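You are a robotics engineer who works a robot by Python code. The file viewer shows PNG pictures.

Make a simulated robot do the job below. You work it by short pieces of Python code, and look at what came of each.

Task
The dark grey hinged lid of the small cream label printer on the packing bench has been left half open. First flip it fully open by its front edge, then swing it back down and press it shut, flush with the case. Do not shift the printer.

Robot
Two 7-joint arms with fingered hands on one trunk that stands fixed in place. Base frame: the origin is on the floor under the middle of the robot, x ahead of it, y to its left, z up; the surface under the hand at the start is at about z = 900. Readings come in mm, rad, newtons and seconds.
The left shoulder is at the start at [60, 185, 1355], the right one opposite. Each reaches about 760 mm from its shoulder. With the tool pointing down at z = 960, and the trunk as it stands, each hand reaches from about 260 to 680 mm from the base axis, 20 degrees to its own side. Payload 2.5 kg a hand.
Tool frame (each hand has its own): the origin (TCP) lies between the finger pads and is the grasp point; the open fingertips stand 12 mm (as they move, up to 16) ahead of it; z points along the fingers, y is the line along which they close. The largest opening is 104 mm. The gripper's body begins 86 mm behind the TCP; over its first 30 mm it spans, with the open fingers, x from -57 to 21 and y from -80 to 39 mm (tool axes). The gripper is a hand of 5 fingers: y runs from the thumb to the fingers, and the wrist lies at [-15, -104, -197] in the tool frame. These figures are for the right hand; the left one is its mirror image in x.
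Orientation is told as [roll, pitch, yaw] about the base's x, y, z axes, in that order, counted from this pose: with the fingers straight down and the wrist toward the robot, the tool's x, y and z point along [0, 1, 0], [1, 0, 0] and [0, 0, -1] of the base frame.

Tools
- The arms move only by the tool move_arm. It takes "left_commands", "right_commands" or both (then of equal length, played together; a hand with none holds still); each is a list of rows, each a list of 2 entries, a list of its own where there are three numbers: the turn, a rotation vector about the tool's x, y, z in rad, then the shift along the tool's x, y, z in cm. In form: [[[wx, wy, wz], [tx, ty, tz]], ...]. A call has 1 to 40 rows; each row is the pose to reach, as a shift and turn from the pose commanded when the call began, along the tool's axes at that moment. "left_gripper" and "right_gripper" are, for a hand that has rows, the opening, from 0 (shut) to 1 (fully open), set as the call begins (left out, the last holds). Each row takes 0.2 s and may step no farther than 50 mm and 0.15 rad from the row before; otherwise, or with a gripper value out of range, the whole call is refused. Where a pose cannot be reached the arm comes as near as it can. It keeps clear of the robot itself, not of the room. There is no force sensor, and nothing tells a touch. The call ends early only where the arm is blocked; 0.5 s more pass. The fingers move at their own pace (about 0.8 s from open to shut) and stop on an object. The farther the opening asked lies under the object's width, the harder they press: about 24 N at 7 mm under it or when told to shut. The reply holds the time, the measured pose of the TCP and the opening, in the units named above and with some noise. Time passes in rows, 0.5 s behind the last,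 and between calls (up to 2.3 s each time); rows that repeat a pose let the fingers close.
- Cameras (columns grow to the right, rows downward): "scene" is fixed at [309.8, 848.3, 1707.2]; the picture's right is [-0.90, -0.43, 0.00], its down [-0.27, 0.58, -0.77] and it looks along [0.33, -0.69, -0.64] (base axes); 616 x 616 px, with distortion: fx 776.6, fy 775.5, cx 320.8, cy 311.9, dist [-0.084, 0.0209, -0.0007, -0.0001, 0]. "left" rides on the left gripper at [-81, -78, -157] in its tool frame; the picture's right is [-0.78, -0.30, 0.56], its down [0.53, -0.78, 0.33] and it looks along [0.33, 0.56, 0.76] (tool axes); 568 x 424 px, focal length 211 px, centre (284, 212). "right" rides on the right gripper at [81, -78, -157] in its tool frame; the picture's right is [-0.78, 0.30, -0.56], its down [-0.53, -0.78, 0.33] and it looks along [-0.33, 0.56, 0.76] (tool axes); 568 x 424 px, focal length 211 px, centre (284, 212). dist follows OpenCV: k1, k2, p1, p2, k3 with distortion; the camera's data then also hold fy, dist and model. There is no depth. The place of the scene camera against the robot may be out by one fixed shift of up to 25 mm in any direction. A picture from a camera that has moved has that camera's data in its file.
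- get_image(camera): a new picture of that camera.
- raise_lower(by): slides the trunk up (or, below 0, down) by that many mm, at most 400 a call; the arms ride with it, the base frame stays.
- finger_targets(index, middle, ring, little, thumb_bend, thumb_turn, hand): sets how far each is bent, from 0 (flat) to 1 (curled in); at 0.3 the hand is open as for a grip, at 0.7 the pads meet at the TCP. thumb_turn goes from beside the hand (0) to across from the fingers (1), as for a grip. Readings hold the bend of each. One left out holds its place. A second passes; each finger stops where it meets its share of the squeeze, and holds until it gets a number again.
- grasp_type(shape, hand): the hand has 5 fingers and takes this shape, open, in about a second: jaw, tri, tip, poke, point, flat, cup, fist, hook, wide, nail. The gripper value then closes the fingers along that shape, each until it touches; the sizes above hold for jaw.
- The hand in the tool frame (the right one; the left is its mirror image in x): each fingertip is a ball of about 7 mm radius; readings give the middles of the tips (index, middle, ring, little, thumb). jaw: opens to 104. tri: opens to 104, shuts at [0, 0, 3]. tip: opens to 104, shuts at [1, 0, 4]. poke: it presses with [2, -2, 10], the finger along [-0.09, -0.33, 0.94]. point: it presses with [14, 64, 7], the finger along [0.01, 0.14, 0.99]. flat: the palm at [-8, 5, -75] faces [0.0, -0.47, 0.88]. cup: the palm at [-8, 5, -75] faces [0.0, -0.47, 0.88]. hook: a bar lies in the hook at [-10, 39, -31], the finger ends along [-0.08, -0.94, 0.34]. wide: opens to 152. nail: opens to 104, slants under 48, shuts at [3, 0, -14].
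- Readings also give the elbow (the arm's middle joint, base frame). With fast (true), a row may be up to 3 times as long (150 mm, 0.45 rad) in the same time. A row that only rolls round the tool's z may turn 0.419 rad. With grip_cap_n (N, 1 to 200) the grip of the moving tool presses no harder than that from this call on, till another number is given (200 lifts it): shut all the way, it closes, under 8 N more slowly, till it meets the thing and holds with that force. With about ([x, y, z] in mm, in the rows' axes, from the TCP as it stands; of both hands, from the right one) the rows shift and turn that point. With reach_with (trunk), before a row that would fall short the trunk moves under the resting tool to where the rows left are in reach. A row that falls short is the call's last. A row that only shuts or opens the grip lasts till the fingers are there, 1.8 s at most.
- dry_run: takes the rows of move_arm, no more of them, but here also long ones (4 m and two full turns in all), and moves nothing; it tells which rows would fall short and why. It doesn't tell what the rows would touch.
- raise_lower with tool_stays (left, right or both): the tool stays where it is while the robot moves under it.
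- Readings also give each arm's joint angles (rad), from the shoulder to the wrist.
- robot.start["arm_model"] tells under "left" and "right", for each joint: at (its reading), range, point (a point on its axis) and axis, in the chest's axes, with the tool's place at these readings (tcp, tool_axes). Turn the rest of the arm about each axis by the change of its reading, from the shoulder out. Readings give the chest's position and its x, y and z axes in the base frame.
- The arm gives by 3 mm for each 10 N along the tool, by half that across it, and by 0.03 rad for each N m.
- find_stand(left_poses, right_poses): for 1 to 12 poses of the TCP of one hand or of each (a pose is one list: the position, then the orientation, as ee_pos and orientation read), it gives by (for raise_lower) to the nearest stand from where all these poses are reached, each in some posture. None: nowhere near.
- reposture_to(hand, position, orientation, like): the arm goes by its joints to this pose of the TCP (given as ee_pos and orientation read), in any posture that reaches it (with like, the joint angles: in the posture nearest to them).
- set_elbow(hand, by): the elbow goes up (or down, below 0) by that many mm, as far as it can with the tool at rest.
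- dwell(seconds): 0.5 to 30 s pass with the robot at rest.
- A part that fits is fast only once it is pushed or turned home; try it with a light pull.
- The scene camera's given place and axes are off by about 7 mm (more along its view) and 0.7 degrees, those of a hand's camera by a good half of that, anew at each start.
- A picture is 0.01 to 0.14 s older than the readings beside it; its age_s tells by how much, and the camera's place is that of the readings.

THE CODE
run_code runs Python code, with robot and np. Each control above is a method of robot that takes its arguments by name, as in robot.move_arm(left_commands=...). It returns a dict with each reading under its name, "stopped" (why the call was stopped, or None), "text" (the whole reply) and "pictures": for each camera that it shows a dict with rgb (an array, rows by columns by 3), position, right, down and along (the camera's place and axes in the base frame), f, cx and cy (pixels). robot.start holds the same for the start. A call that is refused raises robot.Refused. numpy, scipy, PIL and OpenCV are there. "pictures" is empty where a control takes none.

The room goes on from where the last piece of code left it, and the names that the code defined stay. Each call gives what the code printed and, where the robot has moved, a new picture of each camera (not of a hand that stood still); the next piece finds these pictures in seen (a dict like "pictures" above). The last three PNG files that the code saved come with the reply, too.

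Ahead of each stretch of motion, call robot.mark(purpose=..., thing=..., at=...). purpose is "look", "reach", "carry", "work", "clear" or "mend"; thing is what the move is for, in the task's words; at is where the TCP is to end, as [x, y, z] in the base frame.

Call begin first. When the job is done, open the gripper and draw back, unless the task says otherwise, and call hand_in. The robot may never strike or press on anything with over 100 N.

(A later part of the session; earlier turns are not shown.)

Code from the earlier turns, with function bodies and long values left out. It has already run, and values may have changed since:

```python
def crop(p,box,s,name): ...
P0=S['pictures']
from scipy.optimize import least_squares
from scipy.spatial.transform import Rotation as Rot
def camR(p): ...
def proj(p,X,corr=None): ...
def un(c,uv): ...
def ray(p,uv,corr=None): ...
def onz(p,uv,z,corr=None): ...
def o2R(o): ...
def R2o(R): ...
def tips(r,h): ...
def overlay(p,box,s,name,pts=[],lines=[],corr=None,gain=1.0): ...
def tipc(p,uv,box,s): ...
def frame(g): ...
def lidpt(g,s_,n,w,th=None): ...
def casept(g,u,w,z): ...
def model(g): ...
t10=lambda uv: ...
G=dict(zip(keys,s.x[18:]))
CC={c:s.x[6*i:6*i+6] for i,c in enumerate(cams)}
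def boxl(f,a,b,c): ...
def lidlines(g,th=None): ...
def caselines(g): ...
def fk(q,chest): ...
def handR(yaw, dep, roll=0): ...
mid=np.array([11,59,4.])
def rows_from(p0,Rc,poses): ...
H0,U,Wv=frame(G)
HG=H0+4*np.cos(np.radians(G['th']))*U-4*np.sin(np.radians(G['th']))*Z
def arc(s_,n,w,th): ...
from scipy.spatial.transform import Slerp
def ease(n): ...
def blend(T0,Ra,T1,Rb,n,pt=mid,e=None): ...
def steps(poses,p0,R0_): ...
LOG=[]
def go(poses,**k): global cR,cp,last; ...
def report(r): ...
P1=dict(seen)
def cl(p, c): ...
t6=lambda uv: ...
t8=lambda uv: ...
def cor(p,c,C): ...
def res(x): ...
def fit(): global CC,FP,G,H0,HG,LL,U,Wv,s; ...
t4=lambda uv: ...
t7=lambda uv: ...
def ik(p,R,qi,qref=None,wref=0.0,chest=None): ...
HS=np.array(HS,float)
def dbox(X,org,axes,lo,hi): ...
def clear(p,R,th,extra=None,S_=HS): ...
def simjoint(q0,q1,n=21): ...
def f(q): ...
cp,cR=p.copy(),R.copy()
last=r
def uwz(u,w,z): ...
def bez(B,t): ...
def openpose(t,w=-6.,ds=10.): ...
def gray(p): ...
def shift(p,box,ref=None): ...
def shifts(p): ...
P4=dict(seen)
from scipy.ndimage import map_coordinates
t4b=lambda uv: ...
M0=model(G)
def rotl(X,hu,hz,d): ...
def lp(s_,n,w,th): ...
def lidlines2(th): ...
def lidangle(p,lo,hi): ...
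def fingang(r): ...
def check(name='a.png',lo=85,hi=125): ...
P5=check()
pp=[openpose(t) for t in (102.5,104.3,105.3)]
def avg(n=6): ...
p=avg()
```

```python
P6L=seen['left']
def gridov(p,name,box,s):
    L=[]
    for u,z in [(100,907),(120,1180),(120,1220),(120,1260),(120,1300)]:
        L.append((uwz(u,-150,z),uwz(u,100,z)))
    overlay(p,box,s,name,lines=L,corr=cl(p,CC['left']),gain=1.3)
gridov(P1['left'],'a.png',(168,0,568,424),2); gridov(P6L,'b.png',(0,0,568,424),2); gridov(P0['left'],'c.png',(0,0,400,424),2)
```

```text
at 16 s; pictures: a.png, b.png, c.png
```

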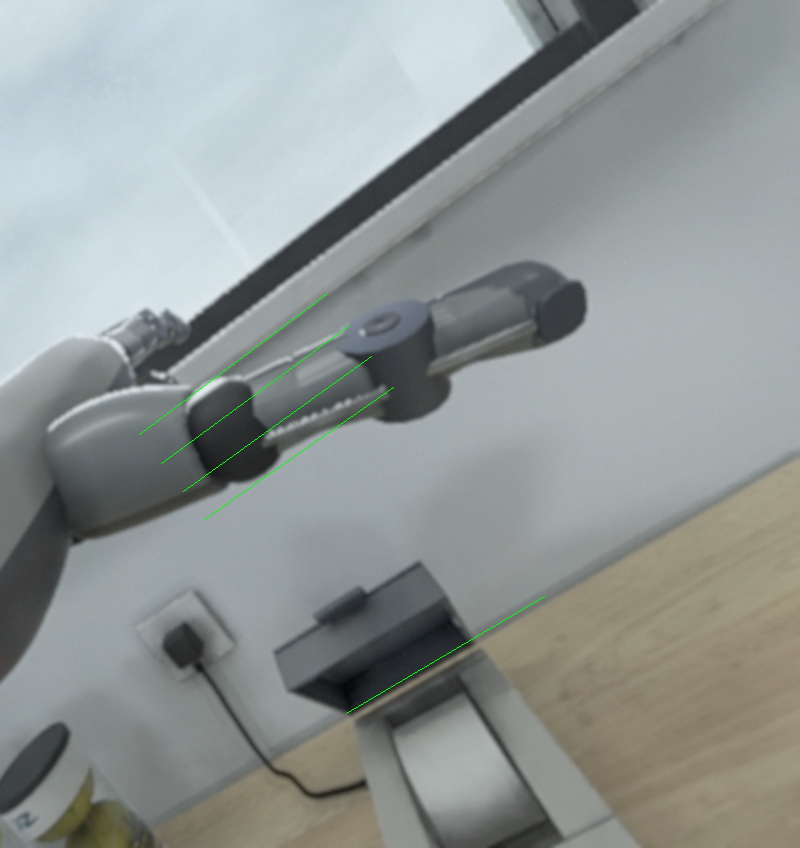

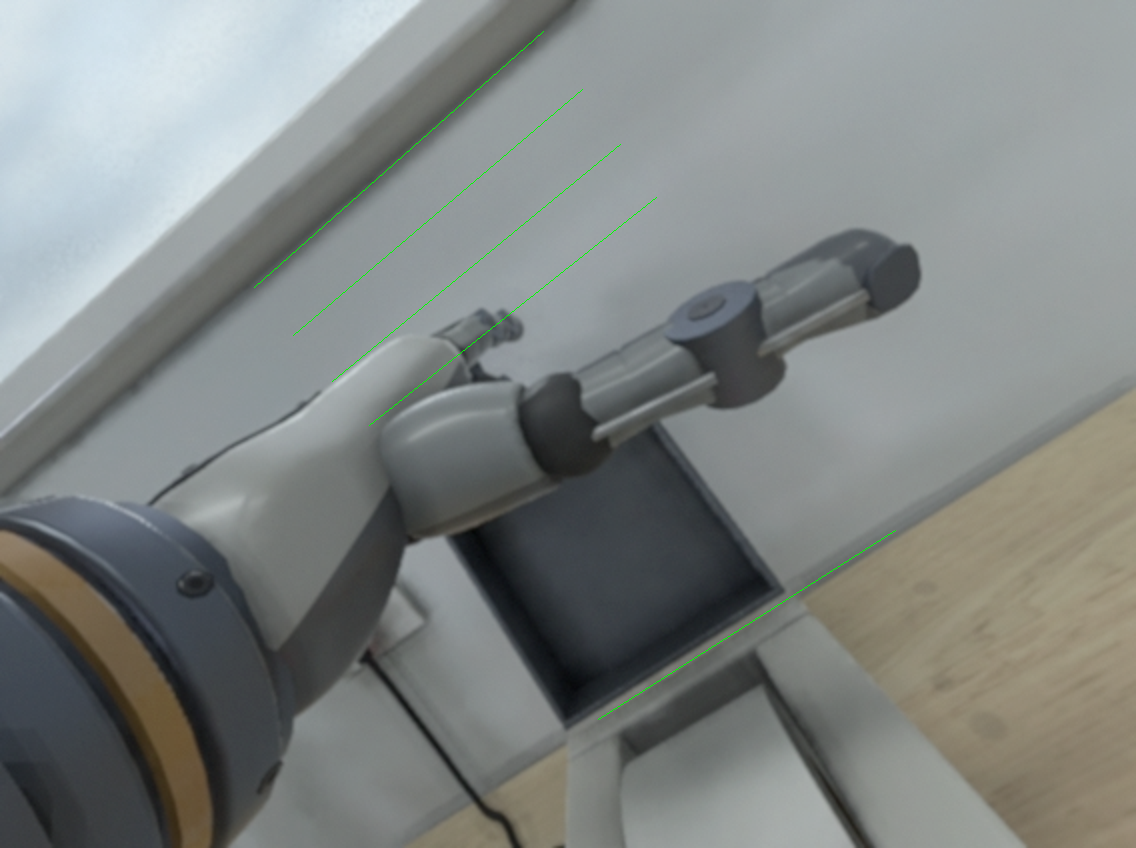

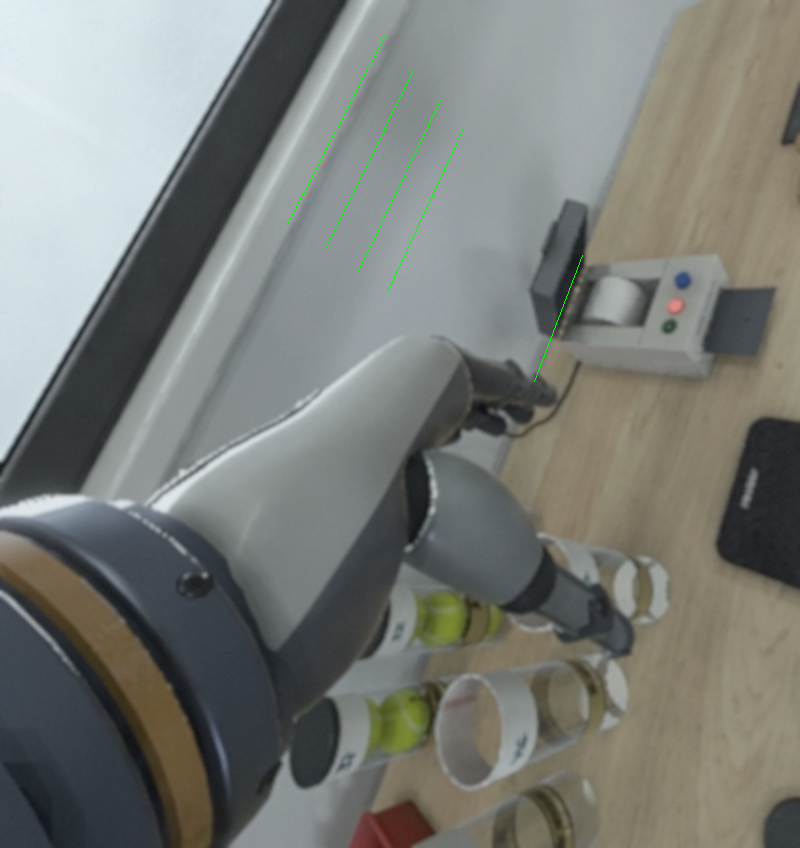

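```python
def caps(pts,n=6):
    pts=np.array(pts,float); return np.concatenate([pts[i]+np.linspace(0,1,n)[:,None]*(pts[i+1]-pts[i]) for i in range(len(pts)-1)])
FM=caps([(11,59,4.2,7.2),(11,64,-12,8),(11,61,-42,9.5),(15,28,-80,11)])
FR=caps([(27,59,0.3,7.2),(28,62,-16,8),(30,58,-46,9.5),(33,25,-83,11)])
FO=np.r_[caps([(-11,91,-19,7),(-10,65,-44,10),(-10,28,-80,12)]),caps([(48,71,-29,7),(47,48,-55,9),(44,22,-85,12)]),HS[13:]]
def lidax(th):
    o=lp(0,0,0,th); return o,[lp(1,0,0,th)-o,lp(0,1,0,th)-o,Wv]
def dl(p,R,th,F):
    o,ax=lidax(th); X=p+F[:,:3]@R.T
    return (np.minimum(dbox(X,o,ax,[0,0,-G['W']],[G['L'],G['T'],G['W']]),dbox(X,o,ax,[G['L'],G['T']-G['tt'],-19.5],[G['L']+G['tp'],G['T'],19.5]))-F[:,3]).min()
def HR(yaw,dep,lev=0): return handR(yaw,dep)@Rot.from_euler('y',lev,degrees=True).as_matrix()
TO=105.3; o,ax=lidax(TO); print('now',(tips(last,'left')[1:3]-o)@np.array(ax).T, dl(np.array(last['left_ee_pos']),o2R(last['left_orientation']),TO,FM))
hook=[]
for s_,n,w,yaw,dep in [(144,12.5,-5,31,4.5),(152,14,-2,30.3,5),(155,23,2,29.6,5.5),(154.5,33,5,29,6),(149,42,8,28.5,6.5),(141,47,10,28,7),(135,49,10,28,7.5)]:
    R=HR(yaw,dep); T=lp(s_,n,w,TO); hook.append((T-R@mid,R))
    print((s_,n),'u %.1f z %.1f d %.1f'%((T-HG)@U,T[2],np.hypot(T[0]-60,T[1]-185)),[round(dl(T-R@mid,R,TO,F),1) for F in (FM,FR,FO)],'wrist dist',np.linalg.norm(T-R@mid+R@[15,-104.4,-197.2]-[60,185,1154.7]).round(1))
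from scipy.optimize import brentq
def closepose(th,extra=0):
    dep=np.interp(th,[0,15,50,85,TO],[45,44,33,17,7.5]); yaw=np.interp(th,[0,60,TO],[35,32,28]); lev=np.interp(th,[0,30,90,TO],[-13,-12,0,0])
    s_=np.interp(th,[0,15,50,90,TO],[114,115,122,131,135]); w=np.interp(th,[0,50,90,TO],[-8,-5,7,10])
    R=HR(yaw,dep,-lev)
    f=lambda n:min(dl(lp(s_,n,w,th)-R@mid,R,th,F) for F in (FM,FR))
    n=brentq(f,31,70); return (lp(s_,n-extra,w,th)-R@mid,R),n
for th in [TO,100,92,83,73,63,53,43,33,24,16,10,6,0]:
    (p,R),n=closepose(th); T=p+R@mid
    print(th,'n %.1f u %.1f z %.1f'%(n,(T-HG)@U,T[2]),[round(dl(p,R,th,F),1) for F in (FM,FR,FO)],'case',clear(p,R,th)[1].min().round(1),'wrist',np.linalg.norm(p+R@[15,-104.4,-197.2]-[60,185,1154.7]).round(1))
cths=[103,99,93,86,78,70,62,54,46,38,30,23,17,12,8]
close=[closepose(t)[0] for t in cths]
print(steps(hook+close,cp,cR))
r=robot.dry_run(left_commands=rows_from(cp,cR,hook+close+[closepose(0,6)[0]])); print(r['text'])
```

```text
now [[141.01  16.83  -6.59]
 [142.7   17.39   9.49]] 0.09896841234094023
(144, 12.5) u 49.4 z 1127.0 d 757.3 [np.float64(4.3), np.float64(4.8), np.float64(35.7)] wrist dist 500.7
(152, 14) u 52.9 z 1134.3 d 759.6 [np.float64(6.5), np.float64(8.4), np.float64(41.8)] wrist dist 502.5
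(155, 23) u 62.4 z 1134.8 d 767.2 [np.float64(5.3), np.float64(8.2), np.float64(42.4)] wrist dist 509.8
(154.5, 33) u 71.9 z 1131.7 d 775.2 [np.float64(6.1), np.float64(9.3), np.float64(39.7)] wrist dist 517.7
(149, 42) u 79.1 z 1124.0 d 781.1 [np.float64(7.9), np.float64(11.3), np.float64(31.4)] wrist dist 523.7
(141, 47) u 81.8 z 1115.0 d 783.1 [np.float64(5.8), np.float64(10.4), np.float64(22.3)] wrist dist 525.9
(135, 49) u 82.2 z 1108.7 d 783.4 [np.float64(1.3), np.float64(7.9), np.float64(16.1)] wrist dist 526.5
105.3 n 46.2 u 79.5 z 1109.4 [np.float64(0.0), np.float64(6.8), np.float64(17.0)] case 92.8 wrist 523.9
100 n 42.5 u 64.2 z 1115.8 [np.float64(0.0), np.float64(4.8), np.float64(18.8)] case 104.8 wrist 511.5
92 n 39.9 u 43.5 z 1121.8 [np.float64(-0.0), np.float64(3.4), np.float64(19.9)] case 119.4 wrist 496.9
83 n 37.2 u 19.8 z 1124.9 [np.float64(-0.0), np.float64(1.9), np.float64(19.7)] case 118.5 wrist 483.7
73 n 34.5 u -5.8 z 1123.8 [np.float64(0.0), np.float64(2.0), np.float64(18.9)] case 115.8 wrist 472.9
63 n 34.5 u -27.9 z 1119.2 [np.float64(-0.0), np.float64(3.4), np.float64(20.4)] case 111.2 wrist 468.1
53 n 34.6 u -48.6 z 1111.0 [np.float64(-0.0), np.float64(4.4), np.float64(23.6)] case 103.1 wrist 466.1
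43 n 34.6 u -67.3 z 1099.8 [np.float64(0.0), np.float64(5.5), np.float64(27.7)] case 91.8 wrist 462.8
33 n 34.7 u -83.7 z 1085.8 [np.float64(0.0), np.float64(6.5), np.float64(31.2)] case 77.8 wrist 460.3
24 n 34.7 u -96.0 z 1071.2 [np.float64(0.0), np.float64(7.1), np.float64(30.8)] case 63.2 wrist 459.0
16 n 34.7 u -104.8 z 1057.0 [np.float64(0.0), np.float64(7.4), np.float64(27.9)] case 49.0 wrist 459.0
10 n 34.7 u -110.7 z 1045.8 [np.float64(-0.0), np.float64(7.5), np.float64(25.6)] case 37.8 wrist 455.8
6 n 34.7 u -114.1 z 1038.1 [np.float64(0.0), np.float64(7.4), np.float64(23.9)] case 30.1 wrist 453.6
0 n 34.7 u -118.1 z 1026.1 [np.float64(0.0), np.float64(7.4), np.float64(21.1)] case 18.2 wrist 451.4
(np.float64(23.2), 0.073)
every row is in reach
left fingertips at the last pose, as now bent (base frame): [[671.0, 376.0, 1041.0], [631.0, 381.0, 1020.0], [621.0, 392.0, 1027.0], [621.0, 409.0, 1063.0], [626.0, 211.0, 1069.0]]
at 16 s; pictures: scene
```

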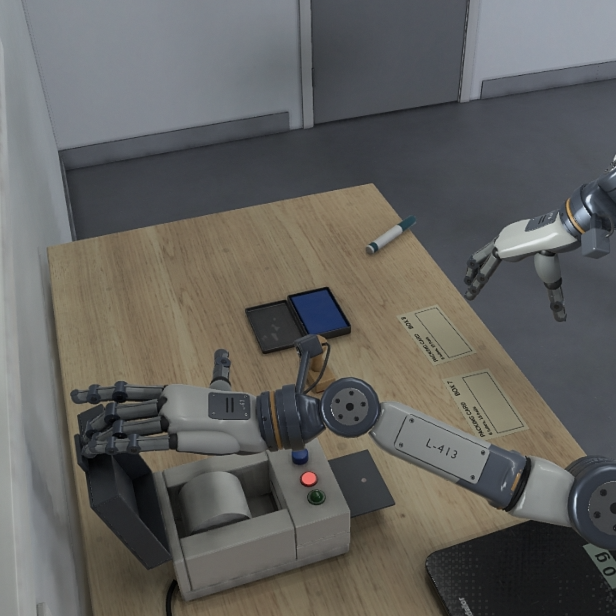

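```python
robot.mark(purpose='reach',thing='back of the front edge of the printer lid',at=[float(v) for v in hook[-1][0]])
r=go(hook)
p=robot.get_image(camera='scene')['pictures']['scene']
print(lidangle(p,85,125),shifts(p)); o,ax=lidax(TO); print((tips(last,'left')[1:3]-o)@np.array(ax).T)
overlay(p,(30,385,170,525),7,'a.png',pts=tips(last,'left'),corr=CC['scene'],gain=2.0)
```

```text
t 18.1 stopped None pos err [ 0.41 -2.11 -0.38] rot err deg [ 0.07 -0.21  0.09]
 bend [0.05, 0.3, 0.3, 0.09, 0.22, 0.03] q [1.351, 0.585, -0.623, 0.431, 0.188, -0.351, 0.555] elbow [289.1, 324.4, 1118.2] chest [0.1, 0.6, 1154.7]
 tips u,w,z [[81.8, -14.8, 1147.5], [81.1, 8.3, 1108.4], [83.0, 25.0, 1112.0], [77.4, 48.4, 1140.7], [-78.2, -68.8, 1105.9]]
(105.3, 28.8) {'buttons': (-0.17, 0.36, 0.654), 'frontcorner': (0.15, 0.21, 0.989), 'rearfoot': (-0.02, 0.15, 0.997), 'tray': (-0.11, 0.38, 0.854), 'stamp': (0.08, -0.03, 0.997)}
[[134.42  48.01   8.29]
 [138.39  48.91  25.04]]
at 18 s; pictures: scene, left, a.png
```

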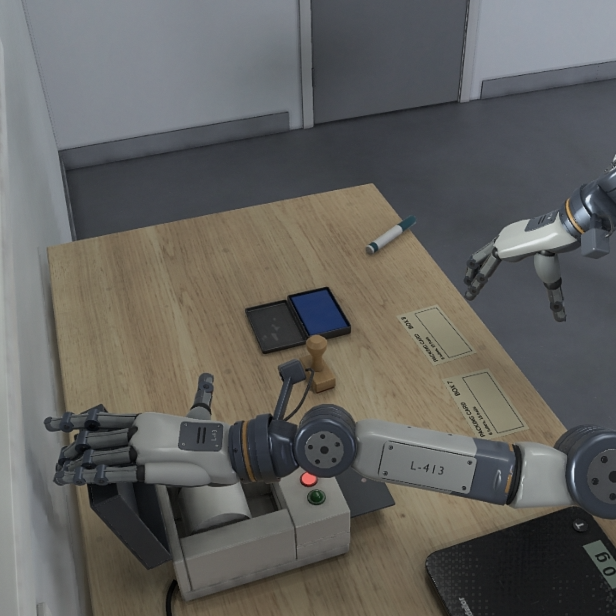

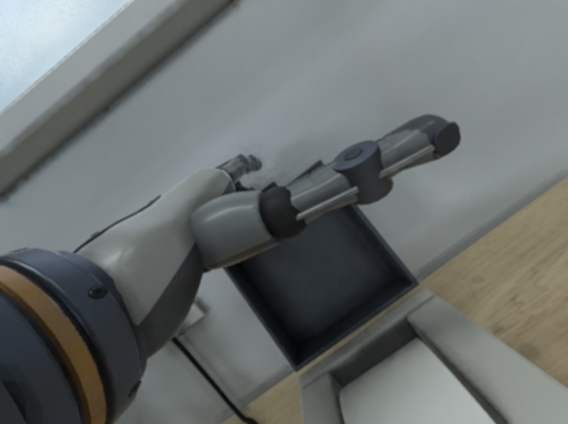

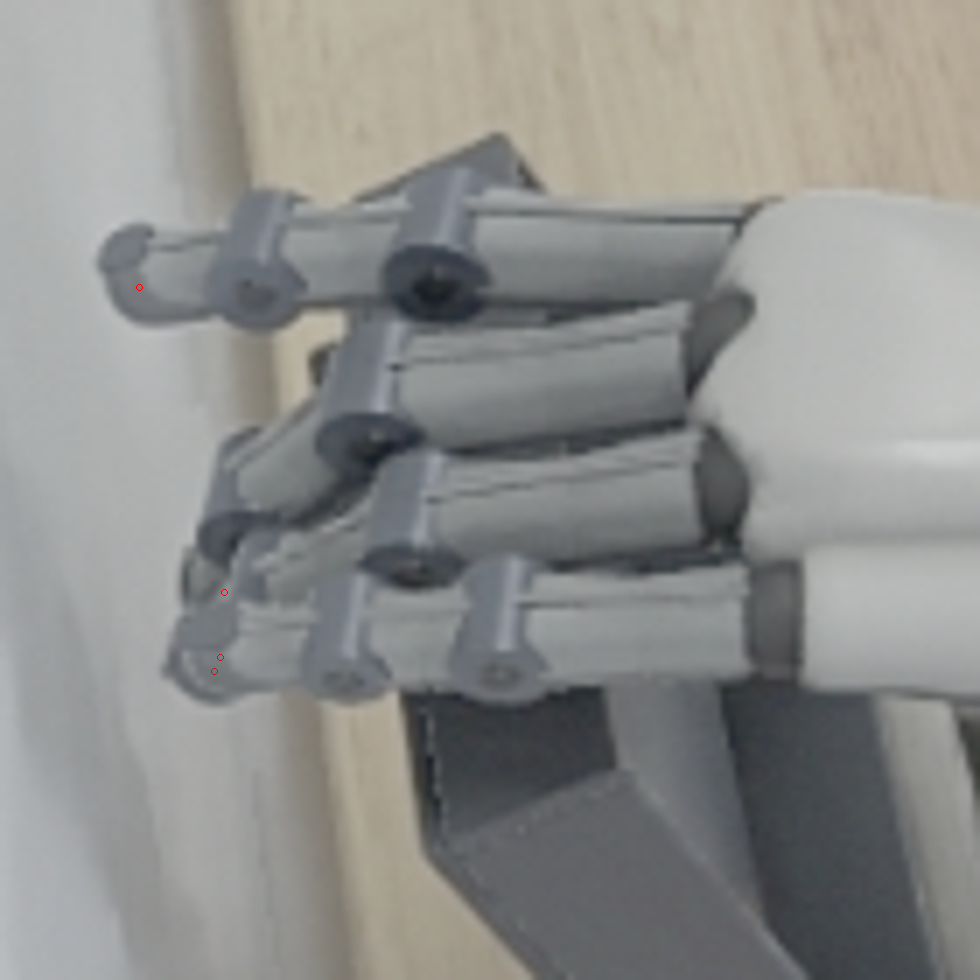

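```python
def closepose(th,extra=0):
    dep=np.interp(th,[0,15,50,85,TO],[45,44,33,17,7.5]); yaw=np.interp(th,[0,60,TO],[35,32,28]); lev=np.interp(th,[0,30,90,TO],[-12,-10,0,0])
    s_=np.interp(th,[0,15,50,90,TO],[114,115,122,131,135]); w=np.interp(th,[0,50,90,TO],[-8,-5,7,10])
    R=HR(yaw,dep,lev)
    f=lambda n:min(dl(lp(s_,n,w,th)-R@mid,R,th,F) for F in (FM,FR))
    n=brentq(f,31,70); return (lp(s_,n-extra,w,th)-R@mid,R),n
cths=[104,100,94,87,79,71,63,55,47,39,31,24,18,13,9,7]
close=[closepose(t)[0] for t in cths]
for th,(p,R) in zip(cths+[0],close+[closepose(0)[0]]): print(th,[round(float(dl(p,R,th,F)),1) for F in (FM,FR,FO)],clear(p,R,th)[1].min().round(1),end=' | ')
print(steps(close,cp,cR))
r=robot.dry_run(left_commands=rows_from(cp,cR,close)); print(r['text'])
assert r['text'].startswith('every row') and min(dl(p,R,th,FO) for th,(p,R) in zip(cths,close))>8
robot.mark(purpose='work',thing='printer lid, swing down',at=[float(v) for v in close[-1][0]])
r=go(close)
P7=robot.get_image(camera='scene')['pictures']['scene']; print(shifts(P7))
overlay(P7,(140,380,410,616),4,'a.png',gain=1.7)
overlay(P7,(140,380,410,616),4,'b.png',lines=lidlines2(7),pts=tips(last,'left'),corr=CC['scene'],gain=1.7)
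```

```text
104 [0.0, 6.2, 17.6] 95.9 | 100 [0.0, 4.8, 18.8] 104.8 | 94 [-0.0, 3.7, 19.7] 116.1 | 87 [-0.0, 2.7, 20.2] 119.7 | 79 [0.0, 1.9, 20.5] 117.3 | 71 [-0.0, 3.2, 21.2] 115.2 | 63 [0.0, 3.4, 23.0] 111.2 | 55 [-0.0, 3.4, 26.0] 105.0 | 47 [0.0, 3.3, 29.4] 96.7 | 39 [0.0, 2.9, 31.2] 86.5 | 31 [-0.0, 2.4, 31.8] 74.7 | 24 [0.0, 2.0, 31.6] 63.2 | 18 [-0.0, 1.7, 30.9] 52.6 | 13 [-0.0, 1.3, 29.9] 43.5 | 9 [0.0, 1.1, 28.9] 35.9 | 7 [-0.0, 0.9, 28.3] 32.1 | 0 [-0.0, 0.5, 26.1] 18.2 | (np.float64(23.7), 0.067)
every row is in reach
left fingertips at the last pose, as now bent (base frame): [[668.0, 387.0, 1070.0], [634.0, 384.0, 1040.0], [626.0, 399.0, 1041.0], [617.0, 426.0, 1067.0], [602.0, 242.0, 1138.0]]
t 21.7 stopped None pos err [0.09 0.26 0.13] rot err deg [ 0.34 -0.06 -0.19]
 bend [0.05, 0.3, 0.3, 0.09, 0.22, 0.03] q [1.066, 0.768, -0.483, 1.456, 0.571, -1.532, 0.827] elbow [241.6, 364.4, 1075.8] chest [-0.5, 0.2, 1155.9]
 tips u,w,z [[-87.5, -29.5, 1071.0], [-112.9, -7.7, 1040.3], [-109.7, 9.2, 1041.6], [-97.0, 33.4, 1067.1], [-237.3, -86.4, 1138.5]]
{'buttons': None, 'frontcorner': (-0.15, 0.11, 0.954), 'rearfoot': (-0.04, -0.13, 0.999), 'tray': (0.11, 0.22, 0.991), 'stamp': (0.13, -0.16, 0.947)}
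at 22 s; pictures: scene, left, a.png, b.png
```

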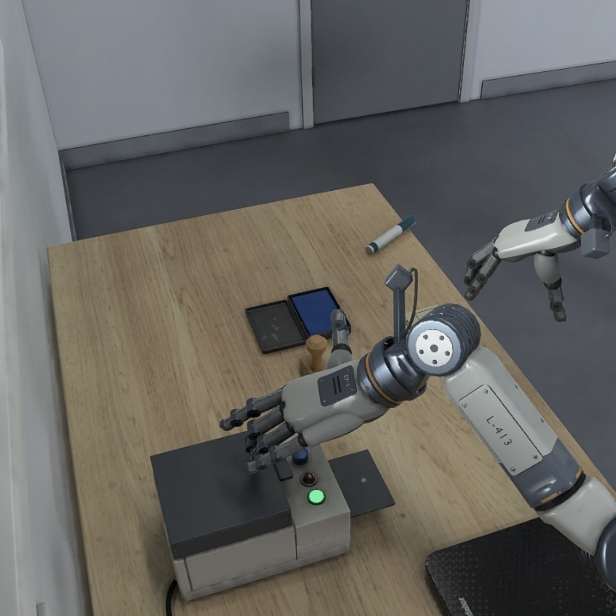

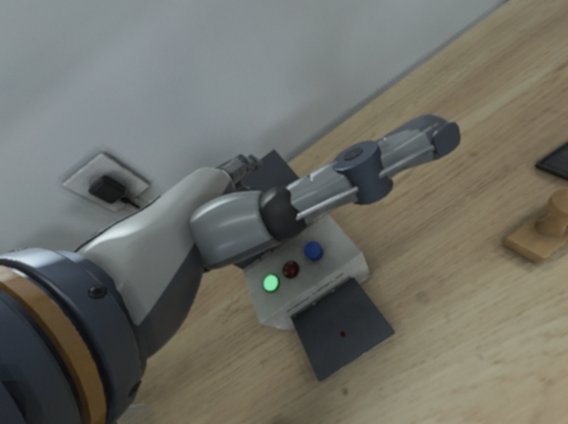

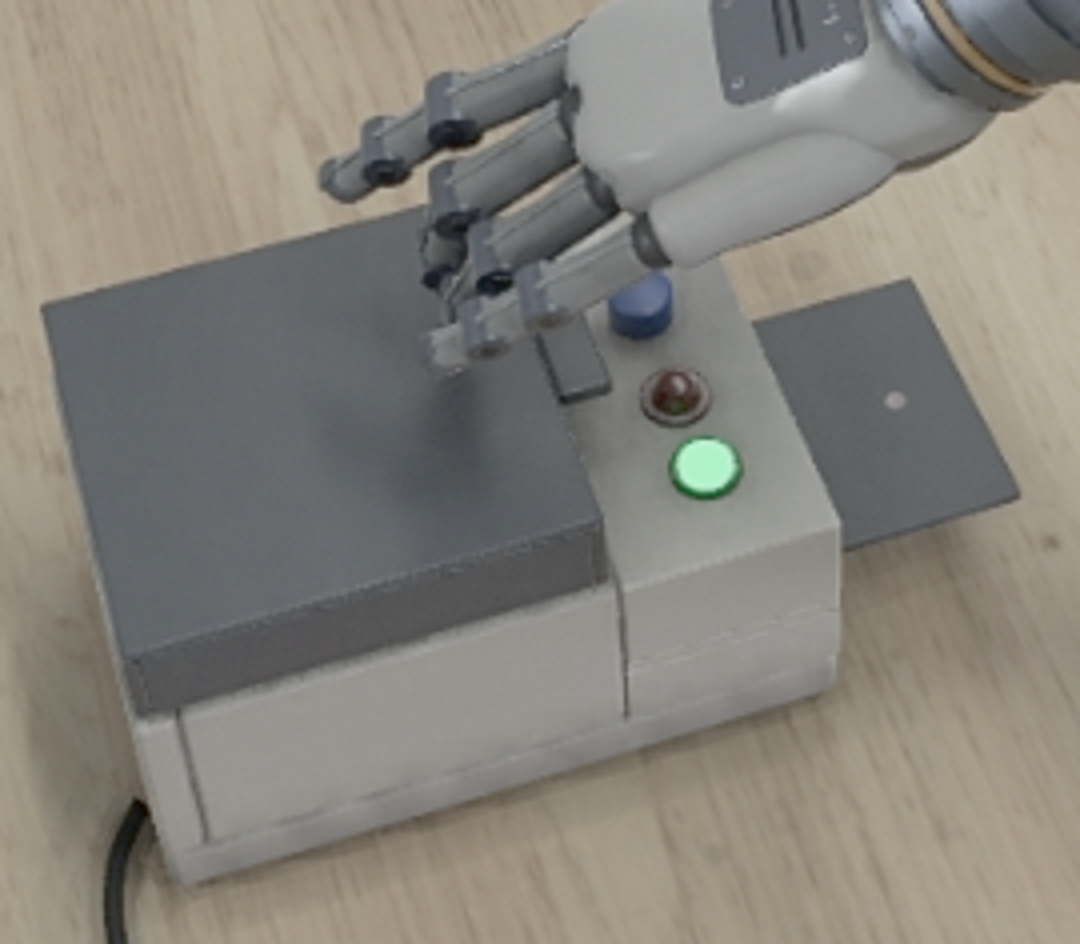

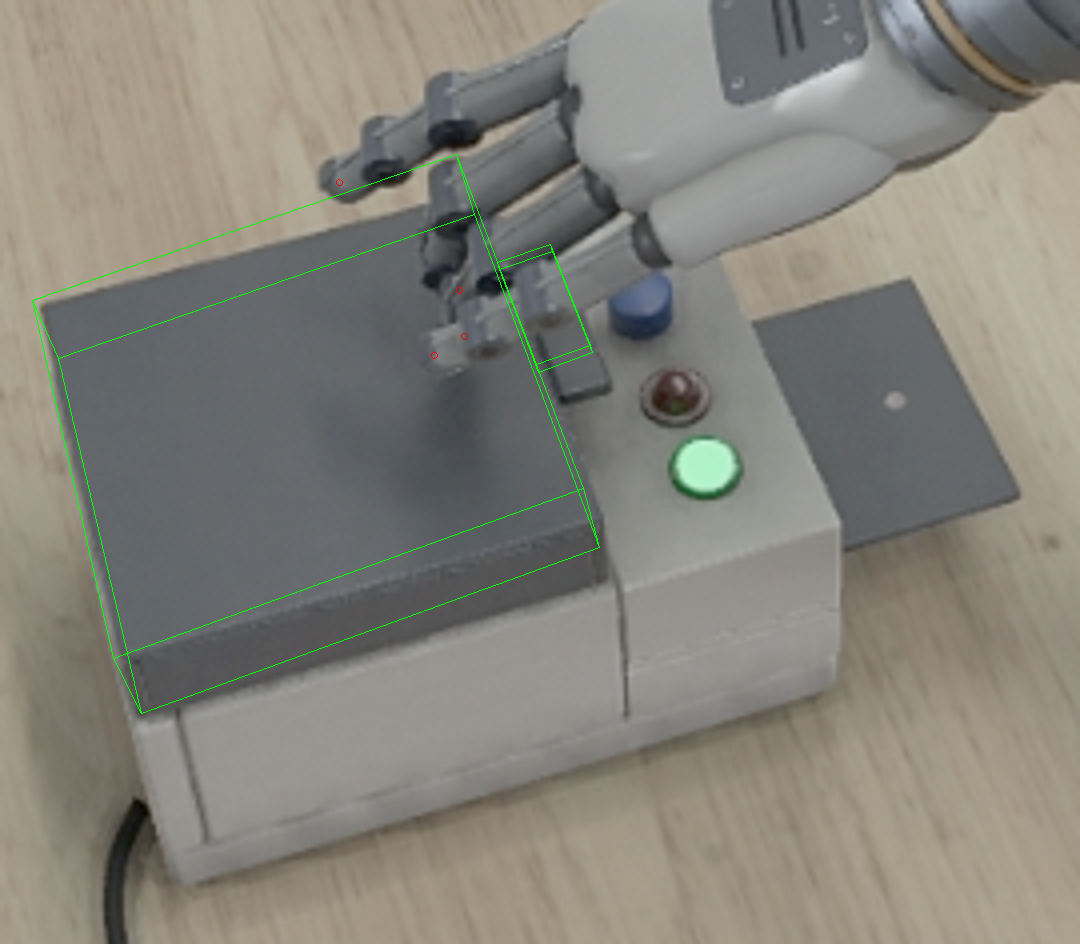

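```python
tt=lambda uv:tipc(0,uv,(140,380),4)
ob7=dict(lTBR=(42,305),lTBL=(125,656),lTFL=(600,516),lBFL=(606,582),lBBL=(138,715),tabLt=(608,381))
o=least_squares(lambda x:np.concatenate([proj(P7,rotl(M0[n],*x),CC['scene'])[0]-tt(uv) for n,uv in ob7.items()]),[0,-2,-54])
print(o.x,o.fun,'angle',G['th']+o.x[2]); hx7=o.x
for n in ['lBBL','lBFL','lTFL','lTBL']: print(n,rotl(M0[n],*o.x)[2].round(1))
print('case top',G['zt'])
pa=avg(); overlay(pa,(160,490,320,600),7,'a.png',gain=1.8)
```

```text
[  1.08  -2.3  -54.15] [ 0.15 -1.16 -0.07  0.37 -0.17  0.84 -0.33 -0.54  0.75  0.43 -0.35 -0.07] angle 0.6551930418833862
lBBL 990.4
lBFL 991.9
lTFL 1019.2
lTBL 1017.8
case top 987.2835951725366
at 22 s; pictures: a.png
```

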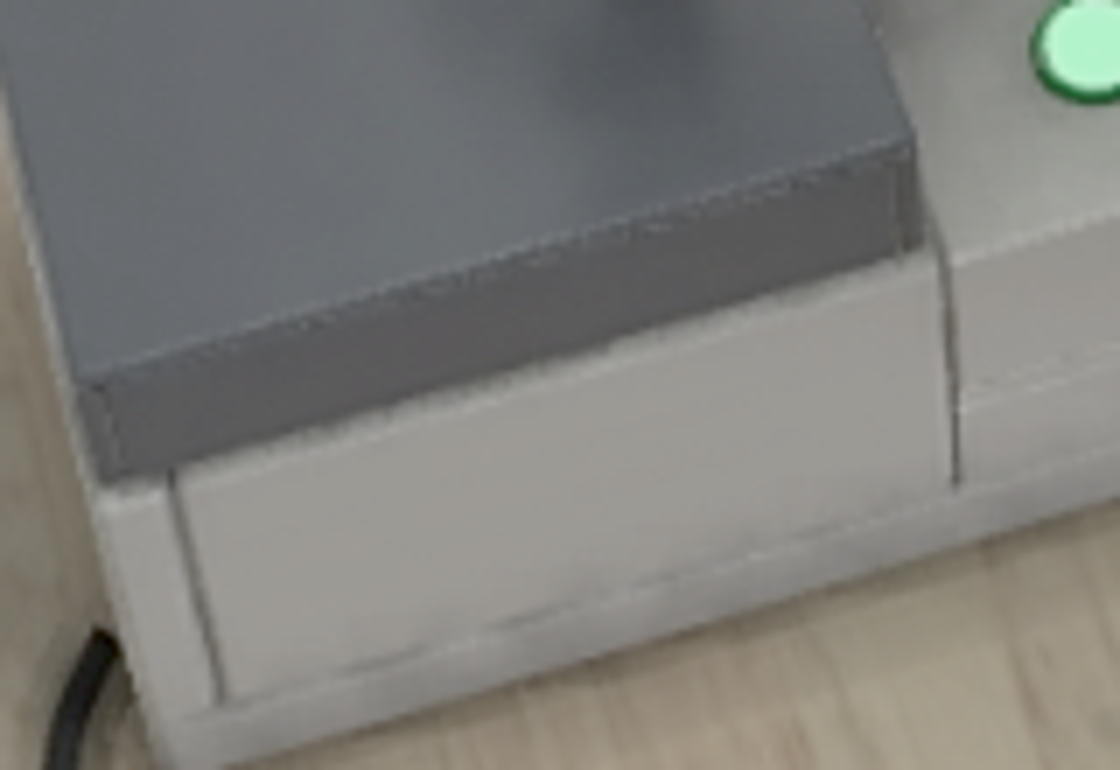

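```python
Rp=closepose(0)[0][1]
press=[(uwz(u,-8,z)-Rp@mid,Rp) for u,z in [(-114,1034),(-114.5,1028),(-114.5,1024),(-114.5,1021.3)]]
robot.mark(purpose='work',thing='printer lid, press shut',at=[float(v) for v in press[-1][0]])
r=go(press); print(r['left_fingertips'])
P8=avg(); print(shifts(P8)); print('lid front corner',shift(P8,(275,500,296,530),ref=pa),'tab',shift(P8,(278,468,297,484),ref=pa))
overlay(P8,(140,380,410,616),4,'a.png',gain=1.7)
```

```text
t 22.9 stopped None pos err [ 0.04 -1.16  0.7 ] rot err deg [ 0.37 -0.18 -0.03]
 bend [0.05, 0.3, 0.3, 0.09, 0.22, 0.03] q [1.016, 0.773, -0.476, 1.471, 0.562, -1.503, 0.855] elbow [239.3, 366.8, 1066.0] chest [-0.8, -0.0, 1155.9]
 tips u,w,z [[-89.4, -30.3, 1052.9], [-115.2, -9.0, 1022.2], [-112.1, 8.0, 1023.4], [-99.4, 32.5, 1048.6], [-238.2, -87.9, 1122.0]]
[[-11.0, 91.3, -19.1], [11.0, 59.1, 4.2], [27.6, 59.5, -0.4], [48.4, 70.7, -29.4], [-107.9, -37.4, -84.5]]
{'buttons': None, 'frontcorner': (-0.18, 0.09, 0.94), 'rearfoot': (-0.04, -0.18, 0.999), 'tray': (0.1, 0.21, 0.989), 'stamp': (0.09, -0.11, 0.972)}
lid front corner (-0.09, -0.12, 0.987) tab (-0.03, -0.1, 0.976)
at 23 s; pictures: scene, left, a.png
```

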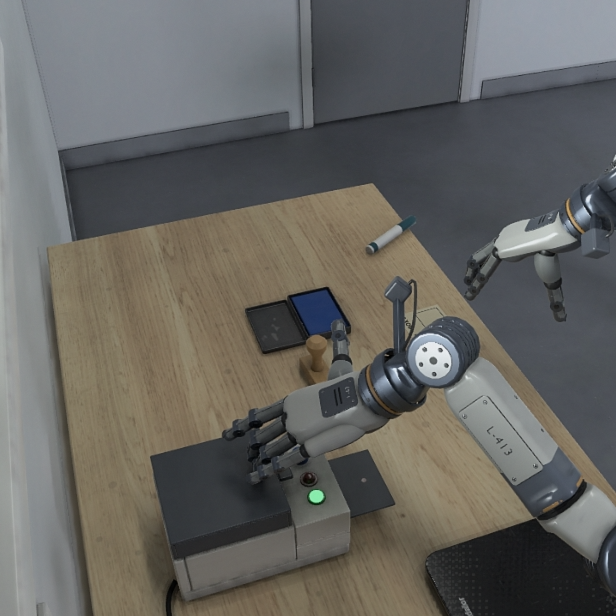

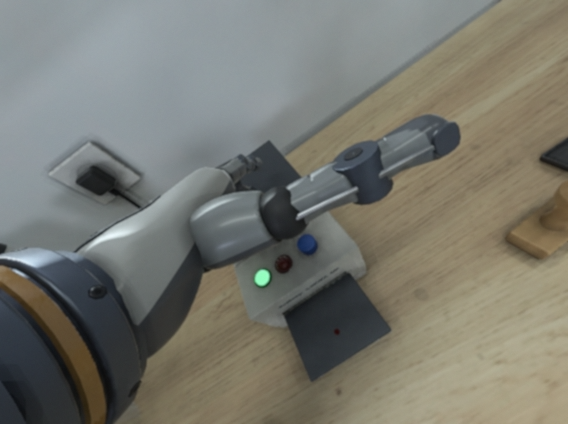

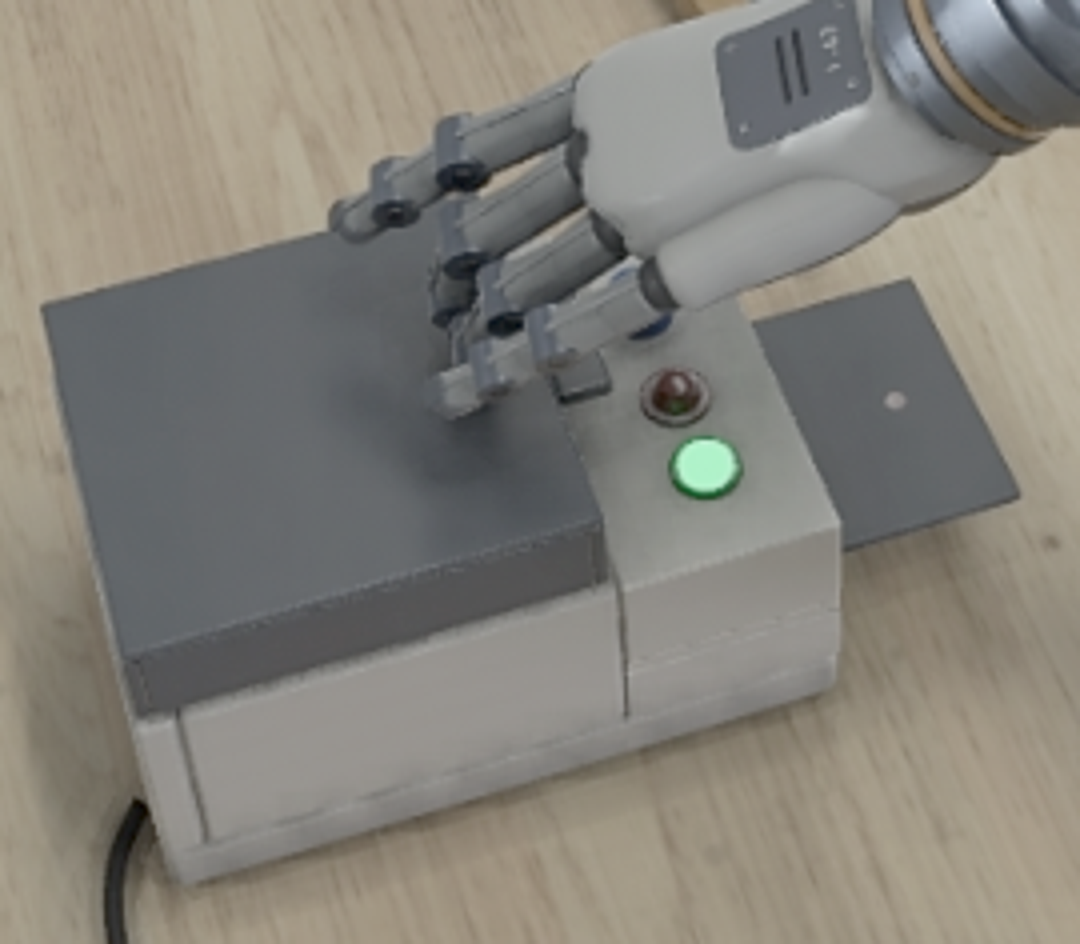

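```python
press=[(uwz(u,-8,z)-Rp@mid,Rp) for u,z in [(-114.5,1018.8),(-114.5,1016.8)]]
robot.mark(purpose='work',thing='printer lid, press shut',at=[float(v) for v in press[-1][0]])
r=go(press); print(r['left_fingertips'])
P9=avg(); print(shifts(P9)); print('lid front corner',shift(P9,(275,500,296,530),ref=pa),'tab',shift(P9,(278,468,297,484),ref=pa))
overlay(P9,(140,380,410,616),4,'a.png',gain=1.7)
```

```text
t 23.8 stopped None pos err [-0.36  0.94  2.7 ] rot err deg [ 0.75 -0.82  0.08]
 bend [0.05, 0.3, 0.3, 0.09, 0.22, 0.03] q [1.004, 0.777, -0.475, 1.48, 0.553, -1.491, 0.86] elbow [237.3, 369.3, 1063.7] chest [-0.9, -0.0, 1155.9]
 tips u,w,z [[-88.5, -28.3, 1051.6], [-113.5, -6.7, 1022.3], [-110.9, 9.9, 1021.6], [-98.6, 34.5, 1046.9], [-238.1, -85.9, 1118.9]]
[[-11.0, 91.3, -19.1], [11.1, 59.7, 2.4], [27.6, 59.5, -0.4], [48.4, 70.7, -29.4], [-107.9, -37.4, -84.5]]
{'buttons': None, 'frontcorner': (-0.17, 0.06, 0.935), 'rearfoot': (-0.05, -0.17, 0.999), 'tray': (0.12, 0.21, 0.989), 'stamp': (0.07, -0.15, 0.976)}
lid front corner (-0.09, -0.14, 0.982) tab (0.04, 0.0, 0.951)
at 24 s; pictures: scene, a.png
```

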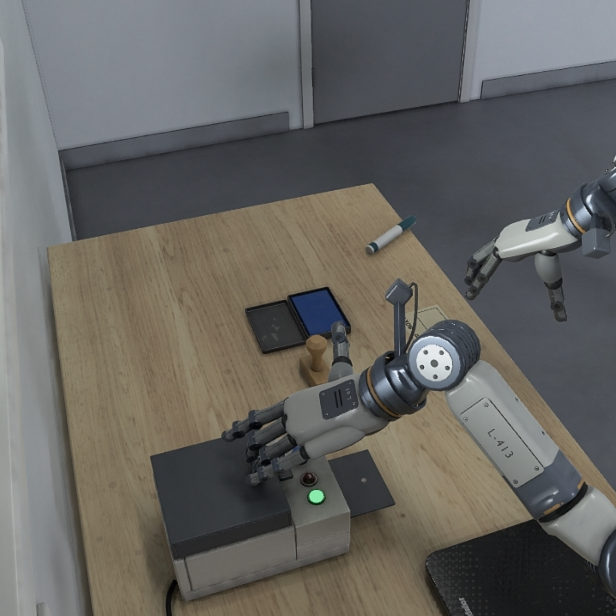

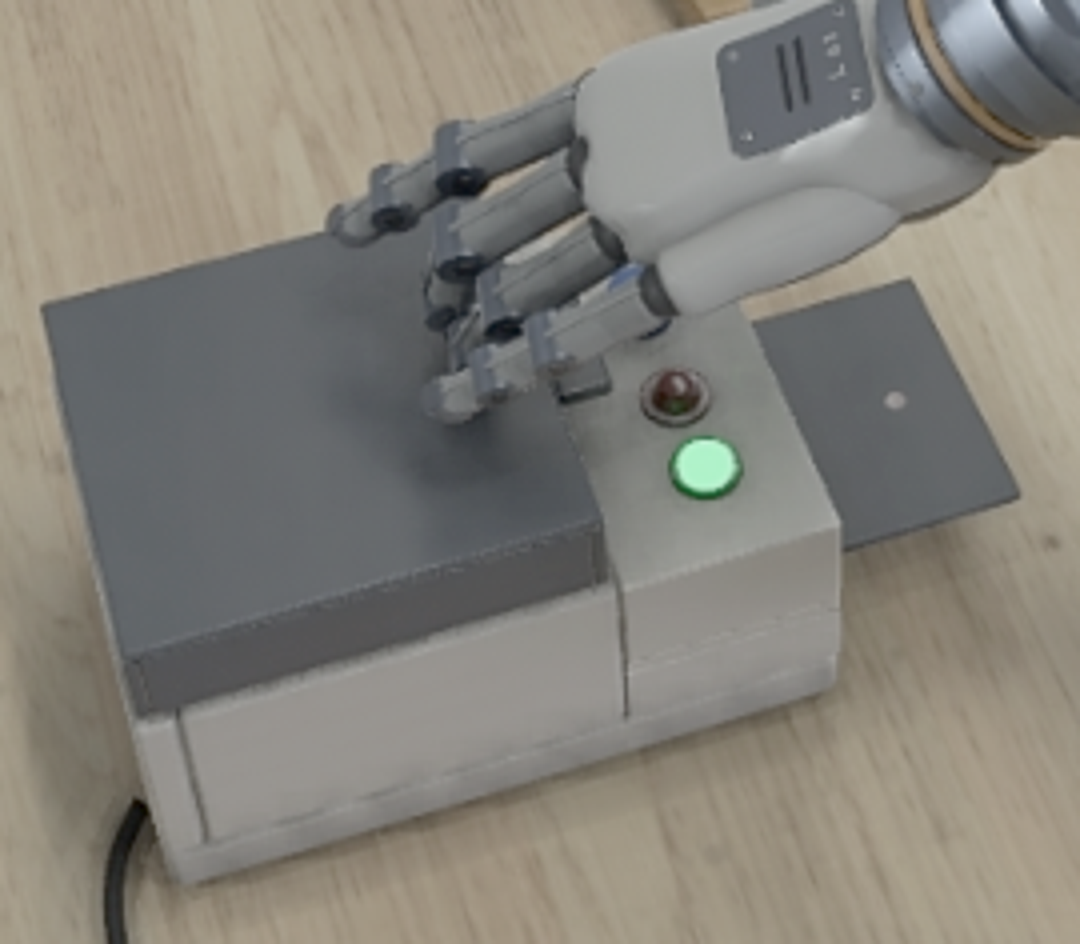

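```python
B=np.array([cp+cR@mid,uwz(-114.5,-8,1085),uwz(-160,20,1130),uwz(-215,45,1150)])
Rend=HR(32,35,0); sl=Slerp([0,1],Rot.from_matrix([cR,Rend]))
back=[]
for t in [0.06,0.18,0.35,0.55,0.75,0.91,1.0]:
    R=sl(t*t).as_matrix(); back.append((bez(B,t)-R@mid,R))
print(steps(back,cp,cR),min(clear(p,R,0)[2].min() for p,R in back))
r=robot.dry_run(left_commands=rows_from(cp,cR,back)); print(r['text']); assert r['text'].startswith('every row')
robot.mark(purpose='clear',thing='printer lid',at=[float(v) for v in back[-1][0]])
r=go(back,left_gripper=1.0)
P10=avg(); print(shifts(P10)); print('lid front corner',shift(P10,(275,500,296,530),ref=P9),'tab',shift(P10,(278,468,297,484),ref=pa))
overlay(P10,(140,400,410,616),4,'a.png',gain=1.7)
```

```text
(np.float64(35.3), 0.072) 210.55089871487087
every row is in reach
left fingertips at the last pose, as now bent (base frame): [[557.0, 345.0, 1181.0], [526.0, 350.0, 1152.0], [516.0, 364.0, 1154.0], [507.0, 384.0, 1186.0], [489.0, 188.0, 1208.0]]
t 25.7 stopped None pos err [-1.62  0.57 -0.28] rot err deg [-0.1  -0.25  0.08]
 bend [0.3, 0.3, 0.3, 0.31, 0.33, 0.97] q [1.297, 0.958, -0.634, 1.997, 0.679, -1.979, 0.977] elbow [223.9, 401.1, 1127.2] chest [-1.0, 0.3, 1155.9]
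 tips u,w,z [[-219.6, 29.3, 1151.0], [-215.4, 46.4, 1149.4], [-212.9, 63.1, 1154.1], [-216.8, 79.8, 1170.7], [-329.6, 60.5, 1118.3]]
{'buttons': None, 'frontcorner': (0.01, 0.15, 0.989), 'rearfoot': (-0.04, -0.14, 0.999), 'tray': (0.01, 0.03, 0.999), 'stamp': (0.06, -0.01, 0.997)}
lid front corner (0.36, 0.62, 0.925) tab (-0.14, -0.08, 0.97)
at 26 s; pictures: scene, left, a.png
```

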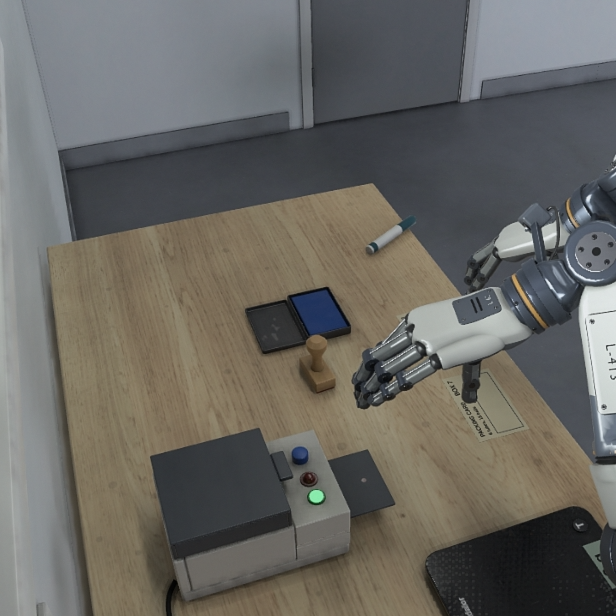

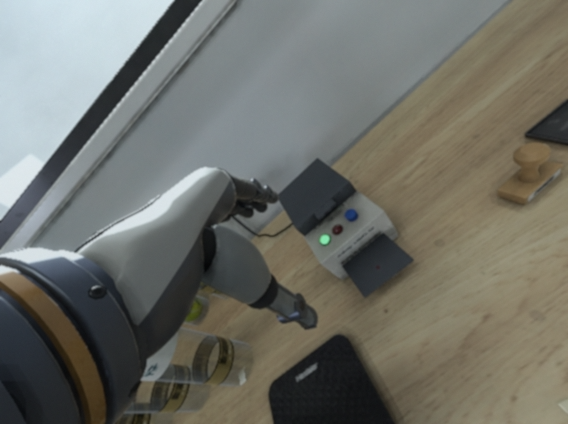

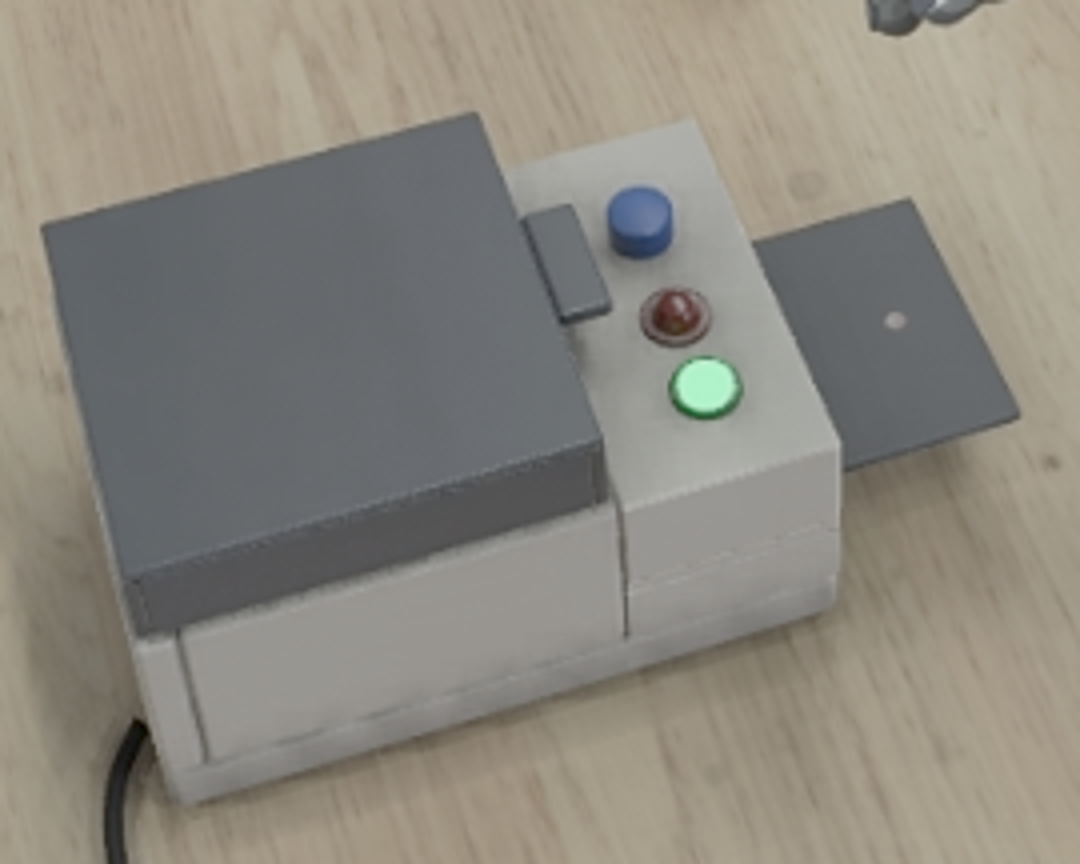

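```python
g=gray(P10)
# lower edge of the lid's left side against the case, compared with a level line along the case
for u in (-25,-50,-75,-100,-120):
    zs=np.arange(980,1002,0.1); q=proj(P10,np.array([casept(G,u,G['W'],z) for z in zs]),CC['scene'])
    v=map_coordinates(g,[q[:,1],q[:,0]],order=3); d=np.gradient(v); print(u,round(float(zs[np.argmin(d)]),1),end=' | ')
print(); print('tube 1 base',onz(seen['left'],(236,360),907,cl(seen['left'],CC['left'])),'at start',onz(P0['left'],(322,294),907,CC['left']))
```

```text
-25 988.3 | -50 988.7 | -75 987.5 | -100 989.2 | -120 989.6 | 
tube 1 base [334.69 583.23 907.  ] at start [330.99 567.09 907.  ]
at 26 s; pictures: none, as the robot has not moved
```

Request:
hand_in()

```text
Handed in.
```

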